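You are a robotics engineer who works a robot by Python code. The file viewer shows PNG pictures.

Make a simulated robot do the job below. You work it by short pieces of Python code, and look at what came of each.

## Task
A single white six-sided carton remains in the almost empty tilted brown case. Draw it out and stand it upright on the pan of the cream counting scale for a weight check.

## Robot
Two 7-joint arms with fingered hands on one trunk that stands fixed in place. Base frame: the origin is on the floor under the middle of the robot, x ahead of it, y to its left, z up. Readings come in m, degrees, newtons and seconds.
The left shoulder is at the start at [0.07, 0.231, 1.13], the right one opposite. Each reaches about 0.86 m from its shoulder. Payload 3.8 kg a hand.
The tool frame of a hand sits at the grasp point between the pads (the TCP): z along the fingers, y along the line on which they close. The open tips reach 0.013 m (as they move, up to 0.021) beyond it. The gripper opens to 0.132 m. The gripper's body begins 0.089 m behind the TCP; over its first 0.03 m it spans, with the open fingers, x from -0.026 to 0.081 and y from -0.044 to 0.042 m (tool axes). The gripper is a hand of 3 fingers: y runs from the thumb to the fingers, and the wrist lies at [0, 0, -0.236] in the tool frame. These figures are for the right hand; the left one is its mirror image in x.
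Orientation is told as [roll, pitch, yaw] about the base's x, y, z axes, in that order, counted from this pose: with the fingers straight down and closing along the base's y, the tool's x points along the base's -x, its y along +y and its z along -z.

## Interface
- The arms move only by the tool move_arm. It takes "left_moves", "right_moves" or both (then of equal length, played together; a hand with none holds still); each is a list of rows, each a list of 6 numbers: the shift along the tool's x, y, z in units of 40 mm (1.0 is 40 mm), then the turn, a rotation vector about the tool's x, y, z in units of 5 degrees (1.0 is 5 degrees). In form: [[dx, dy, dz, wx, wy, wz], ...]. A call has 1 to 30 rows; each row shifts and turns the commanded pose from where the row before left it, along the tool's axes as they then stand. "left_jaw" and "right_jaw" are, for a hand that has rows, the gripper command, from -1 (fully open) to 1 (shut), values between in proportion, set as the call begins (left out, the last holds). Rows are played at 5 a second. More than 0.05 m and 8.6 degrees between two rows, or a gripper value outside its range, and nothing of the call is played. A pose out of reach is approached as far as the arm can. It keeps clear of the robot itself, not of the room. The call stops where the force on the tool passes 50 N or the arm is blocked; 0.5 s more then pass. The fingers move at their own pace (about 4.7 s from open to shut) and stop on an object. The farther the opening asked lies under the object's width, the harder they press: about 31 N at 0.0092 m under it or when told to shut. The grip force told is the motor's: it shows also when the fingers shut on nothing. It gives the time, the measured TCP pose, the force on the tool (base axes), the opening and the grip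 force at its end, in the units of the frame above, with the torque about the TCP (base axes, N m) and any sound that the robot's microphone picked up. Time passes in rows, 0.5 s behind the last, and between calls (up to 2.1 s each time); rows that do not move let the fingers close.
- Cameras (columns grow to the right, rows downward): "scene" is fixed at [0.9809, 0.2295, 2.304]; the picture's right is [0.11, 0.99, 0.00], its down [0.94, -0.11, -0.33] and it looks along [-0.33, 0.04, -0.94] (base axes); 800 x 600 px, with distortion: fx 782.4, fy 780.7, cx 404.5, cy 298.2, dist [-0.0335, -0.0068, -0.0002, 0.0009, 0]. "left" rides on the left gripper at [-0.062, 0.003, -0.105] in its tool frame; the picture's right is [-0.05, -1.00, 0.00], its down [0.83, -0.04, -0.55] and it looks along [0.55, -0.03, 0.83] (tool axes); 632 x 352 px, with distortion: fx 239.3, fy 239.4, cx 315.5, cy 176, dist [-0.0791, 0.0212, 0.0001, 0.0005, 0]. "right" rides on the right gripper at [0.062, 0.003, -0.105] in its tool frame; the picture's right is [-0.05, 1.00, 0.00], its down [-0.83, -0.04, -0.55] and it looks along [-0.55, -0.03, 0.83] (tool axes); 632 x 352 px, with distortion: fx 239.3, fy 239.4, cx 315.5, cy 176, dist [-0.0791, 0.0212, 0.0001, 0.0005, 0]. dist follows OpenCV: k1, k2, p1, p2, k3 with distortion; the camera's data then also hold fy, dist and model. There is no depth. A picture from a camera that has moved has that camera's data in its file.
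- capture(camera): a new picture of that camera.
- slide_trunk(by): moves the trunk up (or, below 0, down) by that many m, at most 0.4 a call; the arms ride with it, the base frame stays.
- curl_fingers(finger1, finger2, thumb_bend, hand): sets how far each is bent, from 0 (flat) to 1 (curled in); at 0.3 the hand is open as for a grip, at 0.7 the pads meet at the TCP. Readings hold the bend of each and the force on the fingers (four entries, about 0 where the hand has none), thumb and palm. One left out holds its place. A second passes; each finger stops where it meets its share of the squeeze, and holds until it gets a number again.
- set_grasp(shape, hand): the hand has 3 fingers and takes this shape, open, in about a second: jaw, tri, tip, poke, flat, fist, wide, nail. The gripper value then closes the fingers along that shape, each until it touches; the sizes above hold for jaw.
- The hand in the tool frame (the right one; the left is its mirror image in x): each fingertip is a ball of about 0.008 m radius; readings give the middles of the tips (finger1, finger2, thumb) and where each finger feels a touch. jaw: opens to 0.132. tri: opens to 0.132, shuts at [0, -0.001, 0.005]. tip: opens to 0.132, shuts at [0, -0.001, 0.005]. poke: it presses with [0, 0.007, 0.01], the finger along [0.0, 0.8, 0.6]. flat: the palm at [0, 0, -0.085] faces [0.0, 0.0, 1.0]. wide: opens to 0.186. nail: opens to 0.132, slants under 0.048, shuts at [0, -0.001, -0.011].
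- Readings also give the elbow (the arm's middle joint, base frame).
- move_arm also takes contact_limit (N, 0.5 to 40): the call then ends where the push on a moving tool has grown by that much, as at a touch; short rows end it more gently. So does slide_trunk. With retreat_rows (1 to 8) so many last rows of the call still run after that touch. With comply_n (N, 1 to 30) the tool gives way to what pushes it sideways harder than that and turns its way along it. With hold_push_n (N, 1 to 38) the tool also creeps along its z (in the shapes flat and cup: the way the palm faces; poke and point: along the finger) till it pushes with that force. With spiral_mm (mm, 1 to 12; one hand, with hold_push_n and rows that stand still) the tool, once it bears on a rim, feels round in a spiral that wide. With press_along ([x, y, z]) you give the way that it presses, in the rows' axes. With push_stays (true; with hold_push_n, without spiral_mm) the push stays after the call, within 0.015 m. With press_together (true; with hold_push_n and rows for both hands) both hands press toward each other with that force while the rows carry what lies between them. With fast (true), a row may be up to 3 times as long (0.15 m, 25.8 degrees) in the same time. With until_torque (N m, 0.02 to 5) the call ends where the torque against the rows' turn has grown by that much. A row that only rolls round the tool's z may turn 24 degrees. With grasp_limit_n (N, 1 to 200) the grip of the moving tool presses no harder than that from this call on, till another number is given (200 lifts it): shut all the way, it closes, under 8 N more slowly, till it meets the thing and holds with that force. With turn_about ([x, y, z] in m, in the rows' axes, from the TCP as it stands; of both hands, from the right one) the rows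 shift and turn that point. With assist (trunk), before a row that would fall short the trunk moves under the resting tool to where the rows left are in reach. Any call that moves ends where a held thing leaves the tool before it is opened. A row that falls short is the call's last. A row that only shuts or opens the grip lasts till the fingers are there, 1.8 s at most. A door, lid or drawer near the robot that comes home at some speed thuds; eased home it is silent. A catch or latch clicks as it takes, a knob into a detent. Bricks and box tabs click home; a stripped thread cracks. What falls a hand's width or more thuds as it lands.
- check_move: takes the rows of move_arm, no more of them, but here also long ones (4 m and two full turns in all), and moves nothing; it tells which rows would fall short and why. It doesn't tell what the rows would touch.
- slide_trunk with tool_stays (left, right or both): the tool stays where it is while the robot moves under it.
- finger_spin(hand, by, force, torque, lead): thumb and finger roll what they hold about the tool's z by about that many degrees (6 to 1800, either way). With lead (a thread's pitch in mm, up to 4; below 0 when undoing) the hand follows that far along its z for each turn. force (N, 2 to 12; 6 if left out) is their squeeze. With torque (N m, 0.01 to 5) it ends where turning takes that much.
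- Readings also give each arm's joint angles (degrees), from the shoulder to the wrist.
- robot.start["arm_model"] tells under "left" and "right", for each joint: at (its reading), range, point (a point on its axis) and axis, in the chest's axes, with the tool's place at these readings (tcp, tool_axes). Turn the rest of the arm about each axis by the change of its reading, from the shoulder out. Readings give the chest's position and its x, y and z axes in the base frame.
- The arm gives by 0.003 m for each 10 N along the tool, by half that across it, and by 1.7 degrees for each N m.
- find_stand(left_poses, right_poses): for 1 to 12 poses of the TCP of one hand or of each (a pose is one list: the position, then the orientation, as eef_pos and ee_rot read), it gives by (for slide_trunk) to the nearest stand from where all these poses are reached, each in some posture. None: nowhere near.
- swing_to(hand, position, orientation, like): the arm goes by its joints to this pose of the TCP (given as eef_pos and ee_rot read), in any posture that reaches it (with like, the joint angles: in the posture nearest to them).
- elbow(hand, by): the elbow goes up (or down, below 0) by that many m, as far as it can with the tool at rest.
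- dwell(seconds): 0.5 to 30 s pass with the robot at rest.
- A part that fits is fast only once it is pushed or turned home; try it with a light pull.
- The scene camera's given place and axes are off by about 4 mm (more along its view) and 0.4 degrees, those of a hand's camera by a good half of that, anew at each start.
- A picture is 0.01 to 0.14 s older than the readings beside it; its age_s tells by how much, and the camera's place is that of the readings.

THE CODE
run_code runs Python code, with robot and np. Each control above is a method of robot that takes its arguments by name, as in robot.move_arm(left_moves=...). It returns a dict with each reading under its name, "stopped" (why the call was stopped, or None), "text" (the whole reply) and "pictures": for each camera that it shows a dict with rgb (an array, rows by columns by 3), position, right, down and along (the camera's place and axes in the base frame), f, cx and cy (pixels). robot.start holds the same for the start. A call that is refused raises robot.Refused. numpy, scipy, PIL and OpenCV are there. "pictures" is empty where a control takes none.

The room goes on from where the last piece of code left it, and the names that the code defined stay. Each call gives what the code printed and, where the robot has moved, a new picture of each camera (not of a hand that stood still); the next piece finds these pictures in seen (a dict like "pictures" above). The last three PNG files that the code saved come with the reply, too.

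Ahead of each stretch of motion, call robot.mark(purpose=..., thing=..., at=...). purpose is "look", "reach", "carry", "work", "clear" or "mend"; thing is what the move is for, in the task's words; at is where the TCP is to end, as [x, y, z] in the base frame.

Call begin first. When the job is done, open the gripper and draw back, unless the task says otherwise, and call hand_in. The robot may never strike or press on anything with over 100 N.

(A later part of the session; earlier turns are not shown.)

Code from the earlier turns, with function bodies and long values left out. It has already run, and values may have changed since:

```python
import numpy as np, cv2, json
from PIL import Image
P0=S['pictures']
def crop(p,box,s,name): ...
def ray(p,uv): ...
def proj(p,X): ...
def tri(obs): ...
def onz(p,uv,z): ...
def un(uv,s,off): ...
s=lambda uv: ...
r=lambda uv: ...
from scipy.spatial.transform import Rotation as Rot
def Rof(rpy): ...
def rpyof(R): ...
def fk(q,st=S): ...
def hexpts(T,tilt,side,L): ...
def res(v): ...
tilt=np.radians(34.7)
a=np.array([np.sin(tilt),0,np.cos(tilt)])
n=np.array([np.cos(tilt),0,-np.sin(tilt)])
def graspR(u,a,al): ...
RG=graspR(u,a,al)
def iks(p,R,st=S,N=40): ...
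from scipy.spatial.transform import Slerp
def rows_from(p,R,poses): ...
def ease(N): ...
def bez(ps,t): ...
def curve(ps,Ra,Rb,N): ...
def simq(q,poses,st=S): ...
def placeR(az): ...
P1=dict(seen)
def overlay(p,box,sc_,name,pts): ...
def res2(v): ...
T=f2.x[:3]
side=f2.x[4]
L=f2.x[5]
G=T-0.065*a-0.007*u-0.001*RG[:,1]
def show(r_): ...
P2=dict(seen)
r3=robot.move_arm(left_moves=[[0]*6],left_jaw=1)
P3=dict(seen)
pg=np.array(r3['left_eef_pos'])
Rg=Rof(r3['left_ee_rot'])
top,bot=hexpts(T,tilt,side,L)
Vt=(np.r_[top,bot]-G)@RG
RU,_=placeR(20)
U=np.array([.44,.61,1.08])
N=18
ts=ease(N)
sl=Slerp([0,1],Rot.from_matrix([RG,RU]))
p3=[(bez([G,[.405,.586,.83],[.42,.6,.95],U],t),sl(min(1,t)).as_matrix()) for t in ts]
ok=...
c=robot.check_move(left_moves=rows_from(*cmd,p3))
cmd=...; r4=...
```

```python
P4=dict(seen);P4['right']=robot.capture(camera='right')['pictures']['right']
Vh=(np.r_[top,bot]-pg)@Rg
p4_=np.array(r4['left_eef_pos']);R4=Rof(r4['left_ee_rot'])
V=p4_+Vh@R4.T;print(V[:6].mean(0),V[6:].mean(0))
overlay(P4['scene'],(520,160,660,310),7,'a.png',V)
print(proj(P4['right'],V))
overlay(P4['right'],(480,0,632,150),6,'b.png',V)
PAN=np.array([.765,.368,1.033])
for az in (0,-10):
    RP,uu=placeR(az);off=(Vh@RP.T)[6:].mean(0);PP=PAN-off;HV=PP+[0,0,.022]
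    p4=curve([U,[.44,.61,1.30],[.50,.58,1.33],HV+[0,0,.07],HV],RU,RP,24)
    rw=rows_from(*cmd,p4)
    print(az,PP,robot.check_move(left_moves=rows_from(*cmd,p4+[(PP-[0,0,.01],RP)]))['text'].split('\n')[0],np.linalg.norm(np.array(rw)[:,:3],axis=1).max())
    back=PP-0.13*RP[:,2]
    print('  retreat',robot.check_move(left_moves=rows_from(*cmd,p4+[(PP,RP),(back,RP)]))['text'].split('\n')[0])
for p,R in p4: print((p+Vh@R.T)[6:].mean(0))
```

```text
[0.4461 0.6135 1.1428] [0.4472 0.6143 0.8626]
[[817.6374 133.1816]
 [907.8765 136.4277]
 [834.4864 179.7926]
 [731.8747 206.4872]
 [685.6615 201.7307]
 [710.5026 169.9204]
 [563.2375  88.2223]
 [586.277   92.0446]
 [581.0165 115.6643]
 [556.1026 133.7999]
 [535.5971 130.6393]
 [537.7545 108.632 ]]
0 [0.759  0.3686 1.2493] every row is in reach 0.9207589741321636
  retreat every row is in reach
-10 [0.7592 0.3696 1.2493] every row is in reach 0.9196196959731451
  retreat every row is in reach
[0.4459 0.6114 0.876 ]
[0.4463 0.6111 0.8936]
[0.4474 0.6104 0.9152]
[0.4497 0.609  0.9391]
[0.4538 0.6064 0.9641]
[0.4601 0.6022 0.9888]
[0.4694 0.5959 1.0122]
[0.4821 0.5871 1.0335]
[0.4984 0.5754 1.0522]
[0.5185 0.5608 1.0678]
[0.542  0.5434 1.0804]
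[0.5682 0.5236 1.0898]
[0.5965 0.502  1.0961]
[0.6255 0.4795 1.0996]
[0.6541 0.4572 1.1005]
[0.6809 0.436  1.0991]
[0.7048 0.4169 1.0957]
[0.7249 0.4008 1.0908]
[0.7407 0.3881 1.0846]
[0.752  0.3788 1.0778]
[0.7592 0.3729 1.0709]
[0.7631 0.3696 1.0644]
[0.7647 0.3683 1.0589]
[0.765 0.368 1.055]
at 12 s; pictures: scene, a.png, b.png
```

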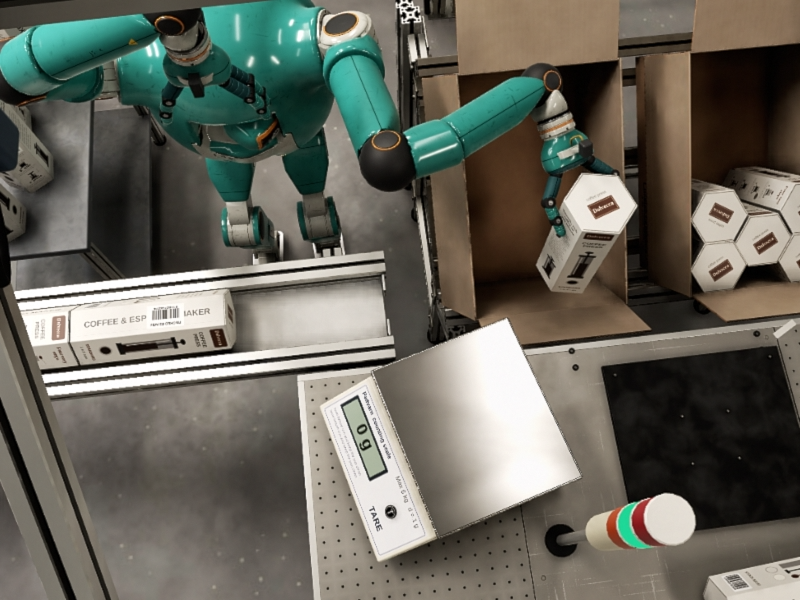

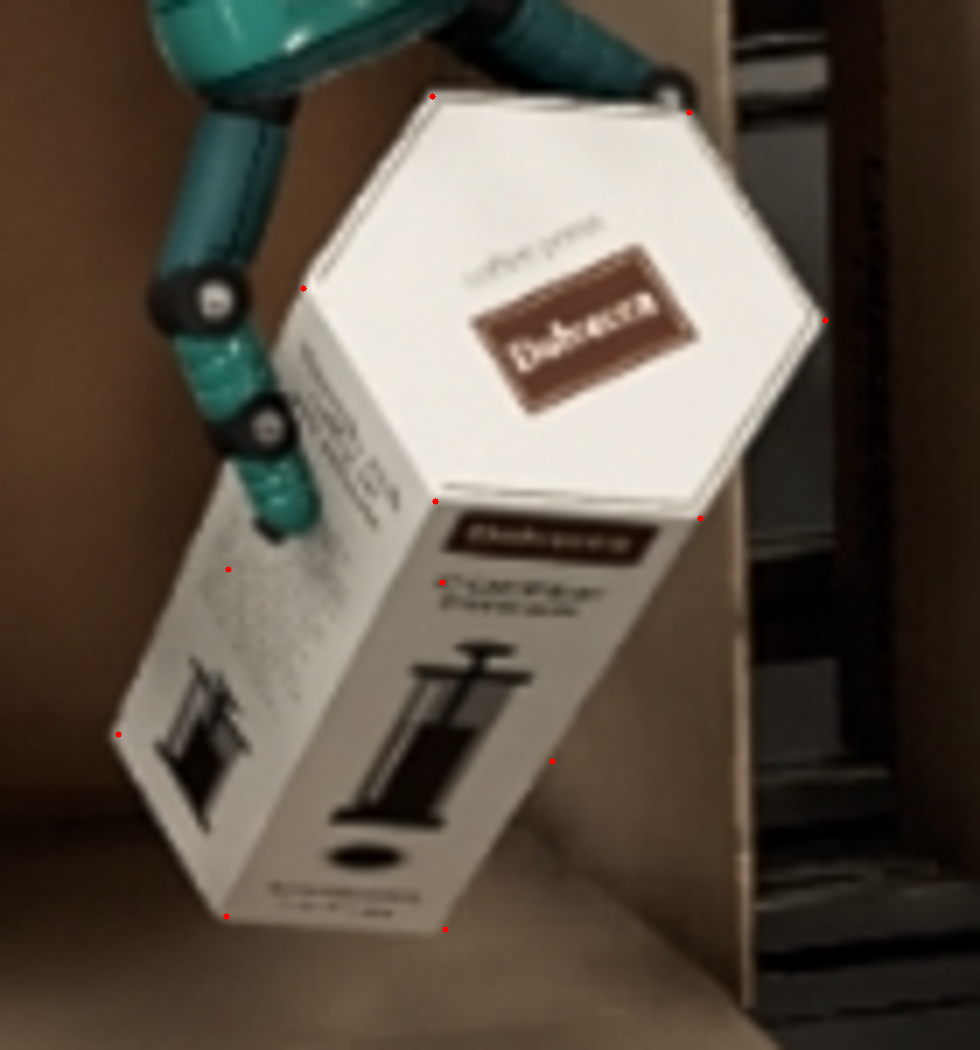

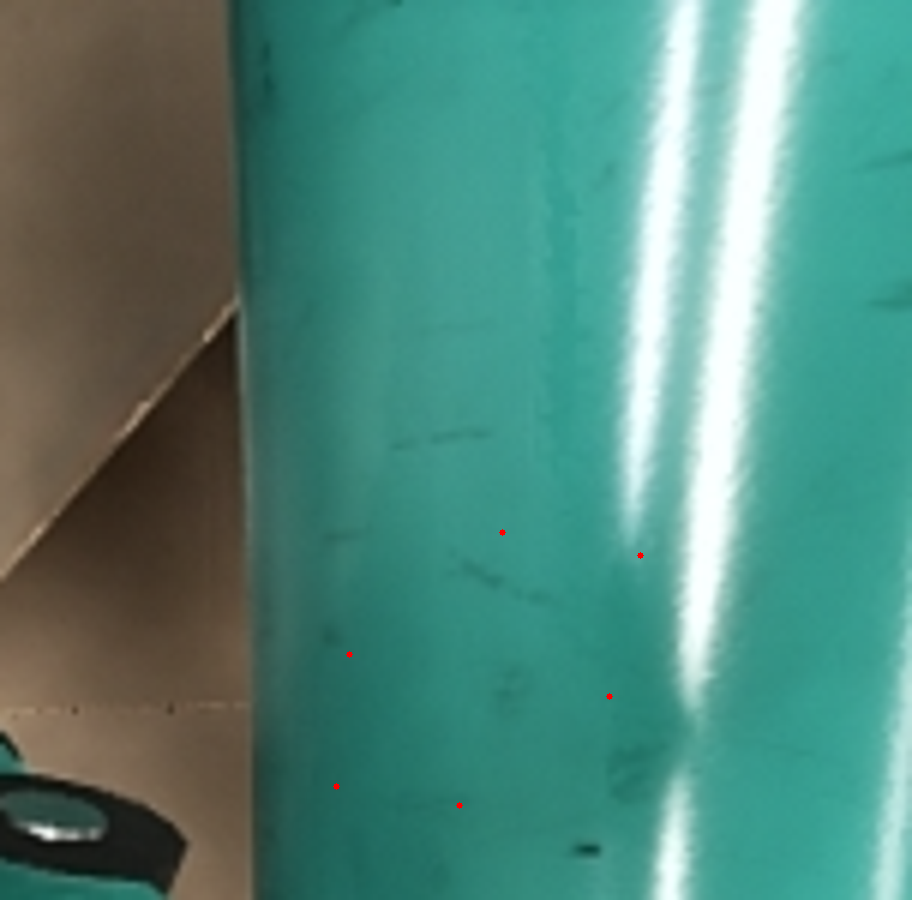

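```python
RP,uu=placeR(-8);off=(Vh@RP.T)[6:].mean(0);PP=PAN-off;HV=PP+[0,0,.022]
p4=curve([U,[.44,.61,1.30],[.50,.58,1.32],HV+[0,0,.06],HV],RU,RP,24)
rw=rows_from(*cmd,p4)
c=robot.check_move(left_moves=rw);print(c['text'])
if 'every row' in c['text']:
    robot.mark(purpose='carry',thing='white six-sided carton',at=[float(v) for v in HV])
    r5=robot.move_arm(left_moves=rw);cmd=p4[-1];show(r5)
```

```text
every row is in reach
left fingertips at the last pose, as now bent (base frame): [[0.778, 0.426, 1.28], [0.766, 0.428, 1.259], [0.754, 0.312, 1.27]]
time_s: 17.5
left_eef_pos: [0.7588, 0.3694, 1.2731]
left_ee_rot: [-0.2, -60.0, -7.6]
left_force: [0.3, -0.2, -4.7]
left_moment: [0.04, 0.02, 0.01]
left_grip_width: 0.0988
left_grasp_force: 31.0
left_shape: jaw
left_bend: [0.4, 0.4, 0.41]
left_finger forces: [15.9, 15.6, 0.0, 0.0, 31.5, 0.1]
left_fingertips: [[-0.0122, 0.058, 0.0056], [0.0122, 0.0583, 0.0043], [0.0, -0.0577, 0.0045]]
left_touch: [[-0.0115, 0.0533, 0.0053], [0.0119, 0.0536, 0.0045], [0.0005, -0.0511, 0.0039]]
left_joint angles: [138.8, 20.1, 91.8, 56.6, -54.5, -78.8, 37.0]
left_elbow: [0.3684, 0.2039, 1.2608]
left joints allow a turn about the tool's z of: [250.0, -140.0]
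trunk travel left (down, up): [-0.404, 0.078]
chest position: [0.0328, -0.0003, 1.1036]
chest axes: [[0.918, -0.0001, -0.3966], [0.0, 1.0, -0.0002], [0.3966, 0.0002, 0.918]]
at 18 s; pictures: scene, left
```

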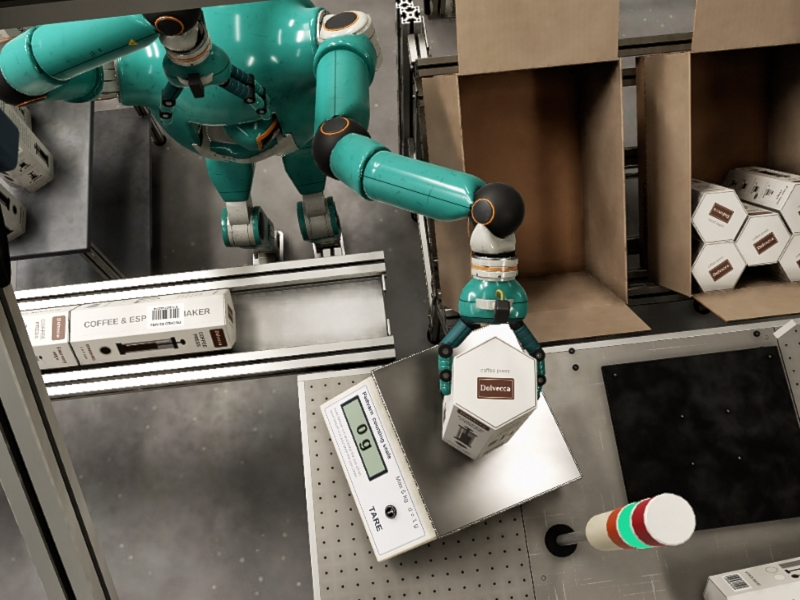

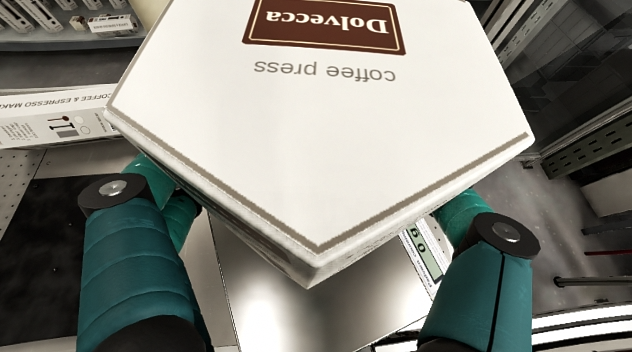

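```python
dz=np.cumsum([.004]*4+[.002]*12)
p5=[(HV-[0,0,d],RP) for d in dz]
robot.mark(purpose='carry',thing='white six-sided carton',at=[float(v) for v in PP])
r6=robot.move_arm(left_moves=rows_from(*cmd,p5),contact_limit=3.5);show(r6)
```

```text
time_s: 18.9
left_eef_pos: [0.7579, 0.3677, 1.2665]
left_ee_rot: [0.0, -59.9, -7.7]
left_force: [-0.7, -0.7, -2.3]
left_moment: [0.07, 0.03, 0.01]
left_grip_width: 0.0992
left_grasp_force: 31.1
left_shape: jaw
left_bend: [0.4, 0.4, 0.41]
left_finger forces: [15.7, 15.6, 0.0, 0.0, 31.6, 0.0]
left_fingertips: [[-0.0122, 0.058, 0.0056], [0.0122, 0.0583, 0.0043], [0.0, -0.0577, 0.0045]]
left_touch: [[-0.0116, 0.0525, 0.0056], [0.0121, 0.0532, 0.0053], [-0.0004, -0.053, 0.0042]]
left_joint angles: [138.2, 19.0, 91.9, 58.7, -53.9, -79.1, 35.8]
left_elbow: [0.3696, 0.1982, 1.2565]
left joints allow a turn about the tool's z of: [260.0, -140.0]
trunk travel left (down, up): [-0.404, 0.078]
chest position: [0.0325, -0.0003, 1.1046]
chest axes: [[0.9181, 0.0, -0.3963], [0.0, 1.0, 0.0], [0.3963, 0.0, 0.9181]]
stopped in row 4 (left hand): the force on the tool changed by as much as was asked; the commanded pose now lies on the row's line, as far along as the tool got
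at 19 s; pictures: scene, left
```

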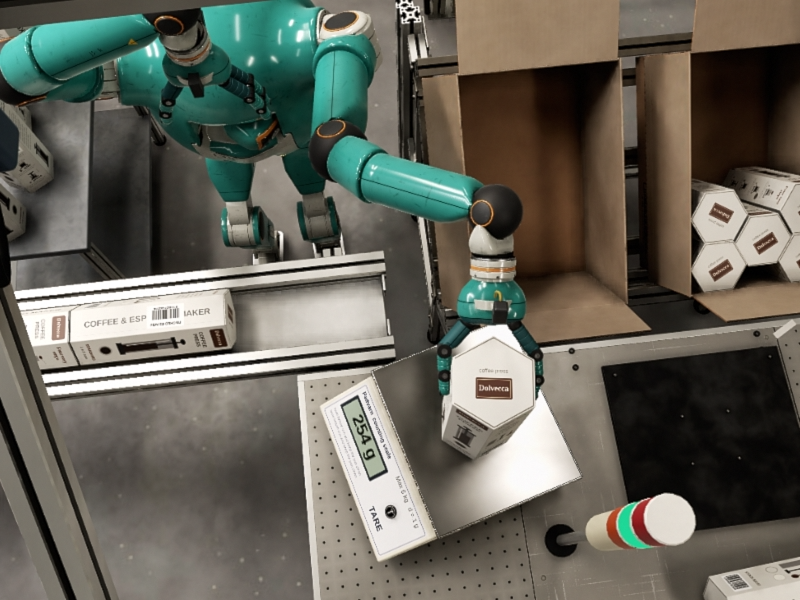

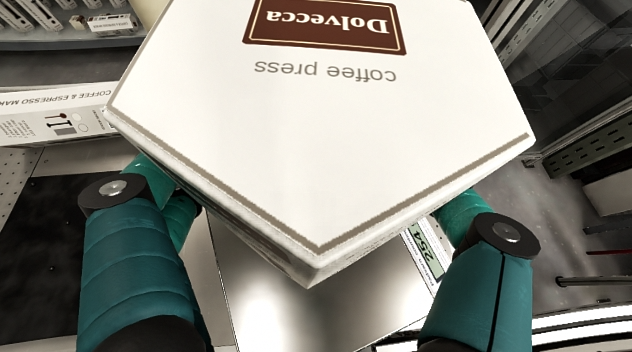

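```python
p6=np.array(r6['left_eef_pos']);BK=p6-0.13*uu+[0,0.0,.05]
robot.mark(purpose='clear',thing='white six-sided carton',at=[float(v) for v in BK])
r7=robot.move_arm(left_moves=[[0]*6],left_jaw=-1);show(r7)
p7=curve([p6,BK],RP,RP,9);print(robot.check_move(left_moves=rows_from(p6,RP,p7))['text'])
```

```text
time_s: 20.8
left_eef_pos: [0.7595, 0.3696, 1.2657]
left_ee_rot: [-0.3, -60.0, -7.7]
left_force: [0.0, -0.1, -0.2]
left_mean force: [-0.47, -0.51, -0.58]
left_moment: [-0.02, 0.0, -0.03]
left_grip_width: 0.132
left_grasp_force: 0.0
left_shape: jaw
left_bend: [0.3, 0.3, 0.3]
left_finger forces: [0.0, 0.0, 0.1, 0.1, 0.5, 0.0]
left_fingertips: [[-0.0124, 0.0741, 0.005], [0.0127, 0.0739, 0.0044], [-0.0005, -0.0746, 0.0045]]
left_touch: [-, -, [-0.0019, -0.0553, -0.0308]]
left_joint angles: [138.1, 19.3, 92.0, 58.3, -53.7, -79.0, 35.9]
left_elbow: [0.3689, 0.2012, 1.2558]
left joints allow a turn about the tool's z of: [260.0, -140.0]
trunk travel left (down, up): [-0.404, 0.078]
chest position: [0.0324, -0.0003, 1.1047]
chest axes: [[0.9182, 0.0, -0.3961], [0.0, 1.0, 0.0], [0.3961, 0.0, 0.9182]]
every row is in reach
left fingertips at the last pose, as now bent (base frame): [[0.651, 0.46, 1.322], [0.639, 0.462, 1.301], [0.623, 0.314, 1.312]]
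at 21 s; pictures: scene, left
```

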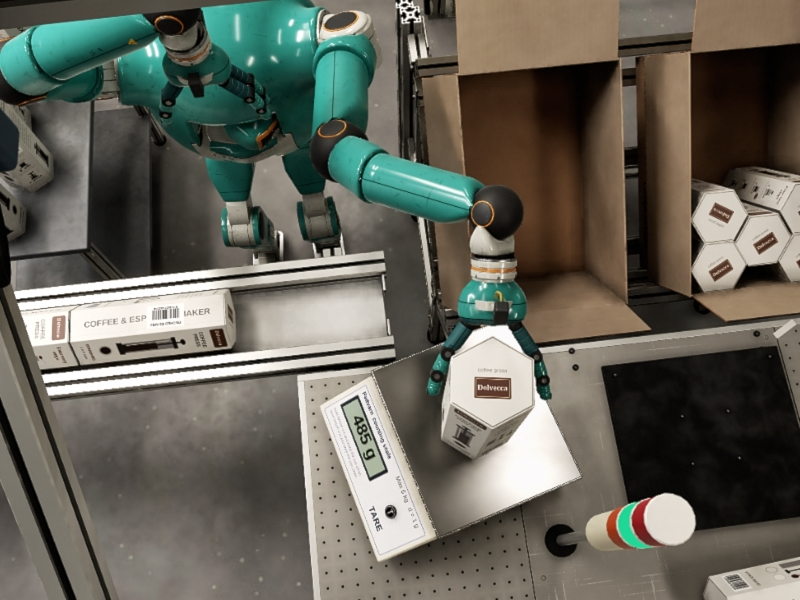

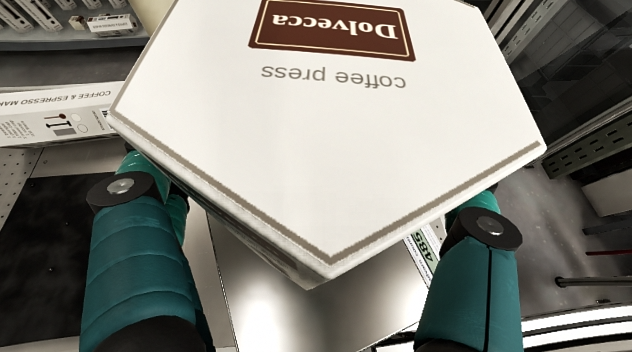

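```python
BK=p6-0.16*uu+[0,0,.06]-0.003*RP[:,1]
p7=curve([p6,p6-0.02*uu+[0,0,.007]-0.004*RP[:,1],BK],RP,RP,10)
rw=rows_from(p6,RP,p7);c=robot.check_move(left_moves=rw);print(c['text'])
if 'every row' in c['text']:
    robot.mark(purpose='clear',thing='white six-sided carton',at=[float(v) for v in BK])
    r8=robot.move_arm(left_moves=rw);show(r8)
    e=robot.capture(camera='scene')['pictures']['scene']
    d=np.abs(np.asarray(e['rgb'],float)-np.asarray(P0['scene']['rgb'],float)).mean(2)
    Image.fromarray(np.clip(d*4,0,255).astype(np.uint8)).save('a.png')
```

```text
every row is in reach
left fingertips at the last pose, as now bent (base frame): [[0.621, 0.462, 1.332], [0.609, 0.463, 1.311], [0.593, 0.315, 1.322]]
time_s: 23.3
left_eef_pos: [0.6001, 0.3893, 1.323]
left_ee_rot: [-0.3, -60.2, -8.0]
left_force: [0.3, -0.1, 0.0]
left_moment: [-0.03, -0.01, -0.01]
left_grip_width: 0.132
left_grasp_force: 0.0
left_shape: jaw
left_bend: [0.3, 0.3, 0.3]
left_finger forces: [0.1, 0.0, 0.0, 0.0, 0.0, 0.1]
left_fingertips: [[-0.0124, 0.0741, 0.005], [0.0127, 0.0739, 0.0044], [-0.0008, -0.0759, 0.0039]]
left_joint angles: [151.4, 13.6, 88.0, 87.8, -64.9, -98.2, 19.4]
left_elbow: [0.3239, 0.1567, 1.3185]
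left joints allow a turn about the tool's z of: [10.0, -70.0]
trunk travel left (down, up): [-0.404, 0.078]
chest position: [0.0328, -0.0014, 1.1054]
chest axes: [[0.9187, 0.0, -0.395], [0.0, 1.0, 0.0], [0.395, 0.0, 0.9187]]
at 23 s; pictures: scene, left, a.png
```

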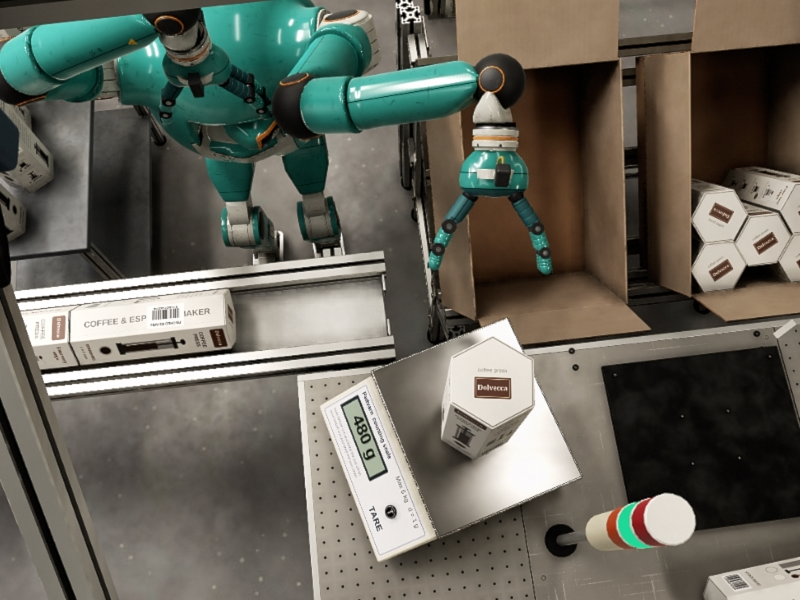

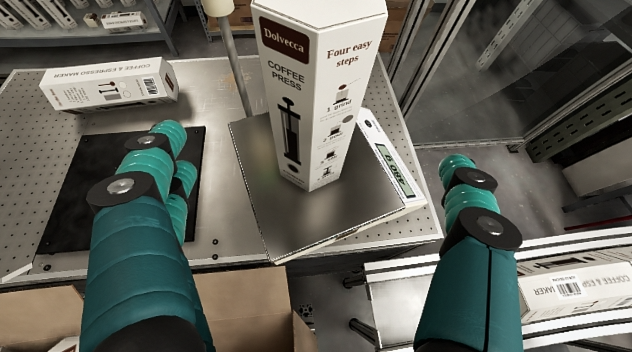

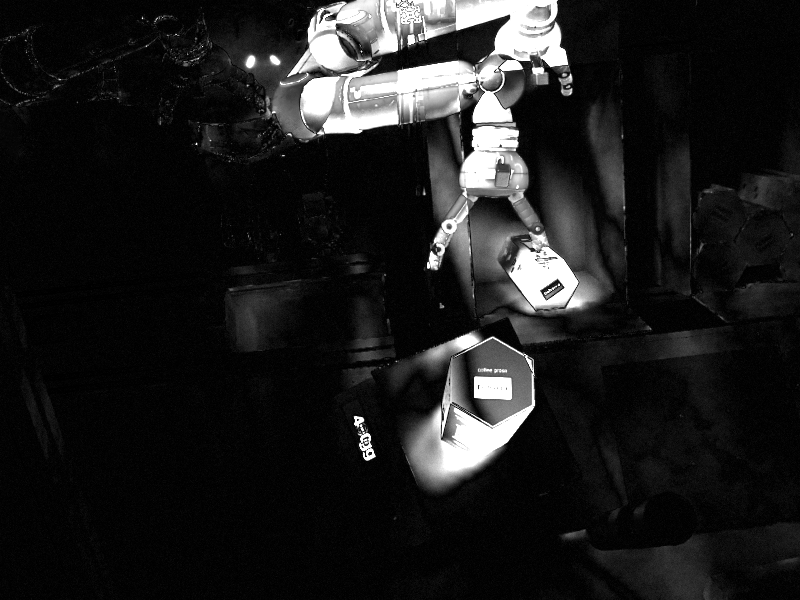

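```python
print(r8['right_force'],r8['right_finger forces'])
g=lambda p:cv2.cvtColor(np.asarray(p['rgb'],np.uint8),cv2.COLOR_RGB2GRAY).astype(np.float32)
for nm,pp in (('pre',P1['scene']),('at',P2['scene']),('grip',P3['scene']),('lift',P4['scene']),('end',e)):
    out=[]
    for (x0,y0,x1,y1) in ((605,285,660,337),(595,45,632,90)):
        w=np.eye(2,3,dtype=np.float32)
        _,w=cv2.findTransformECC(g(P0['scene'])[y0:y1,x0:x1],g(pp)[y0:y1,x0:x1],w,cv2.MOTION_TRANSLATION);out.append(w[:,2].round(2))
    print(nm,out)
```

```text
[0.3, 0.4, 1.6] [0.0, 0.1, 0.0, 0.1, 0.0, 0.1]
pre [array([0.15, 0.11], dtype=float32), array([-0.02,  0.  ], dtype=float32)]
at [array([-0.  ,  0.06], dtype=float32), array([0.01, 0.03], dtype=float32)]
grip [array([-0.02,  0.05], dtype=float32), array([-0.01,  0.02], dtype=float32)]
lift [array([0.18, 0.05], dtype=float32), array([ 0.04, -0.01], dtype=float32)]
end [array([-0.11, -0.03], dtype=float32), array([-0.03, -0.03], dtype=float32)]
at 23 s; pictures: none, as the robot has not moved
```

Request:
hand_in()

```text
Handed in.
```

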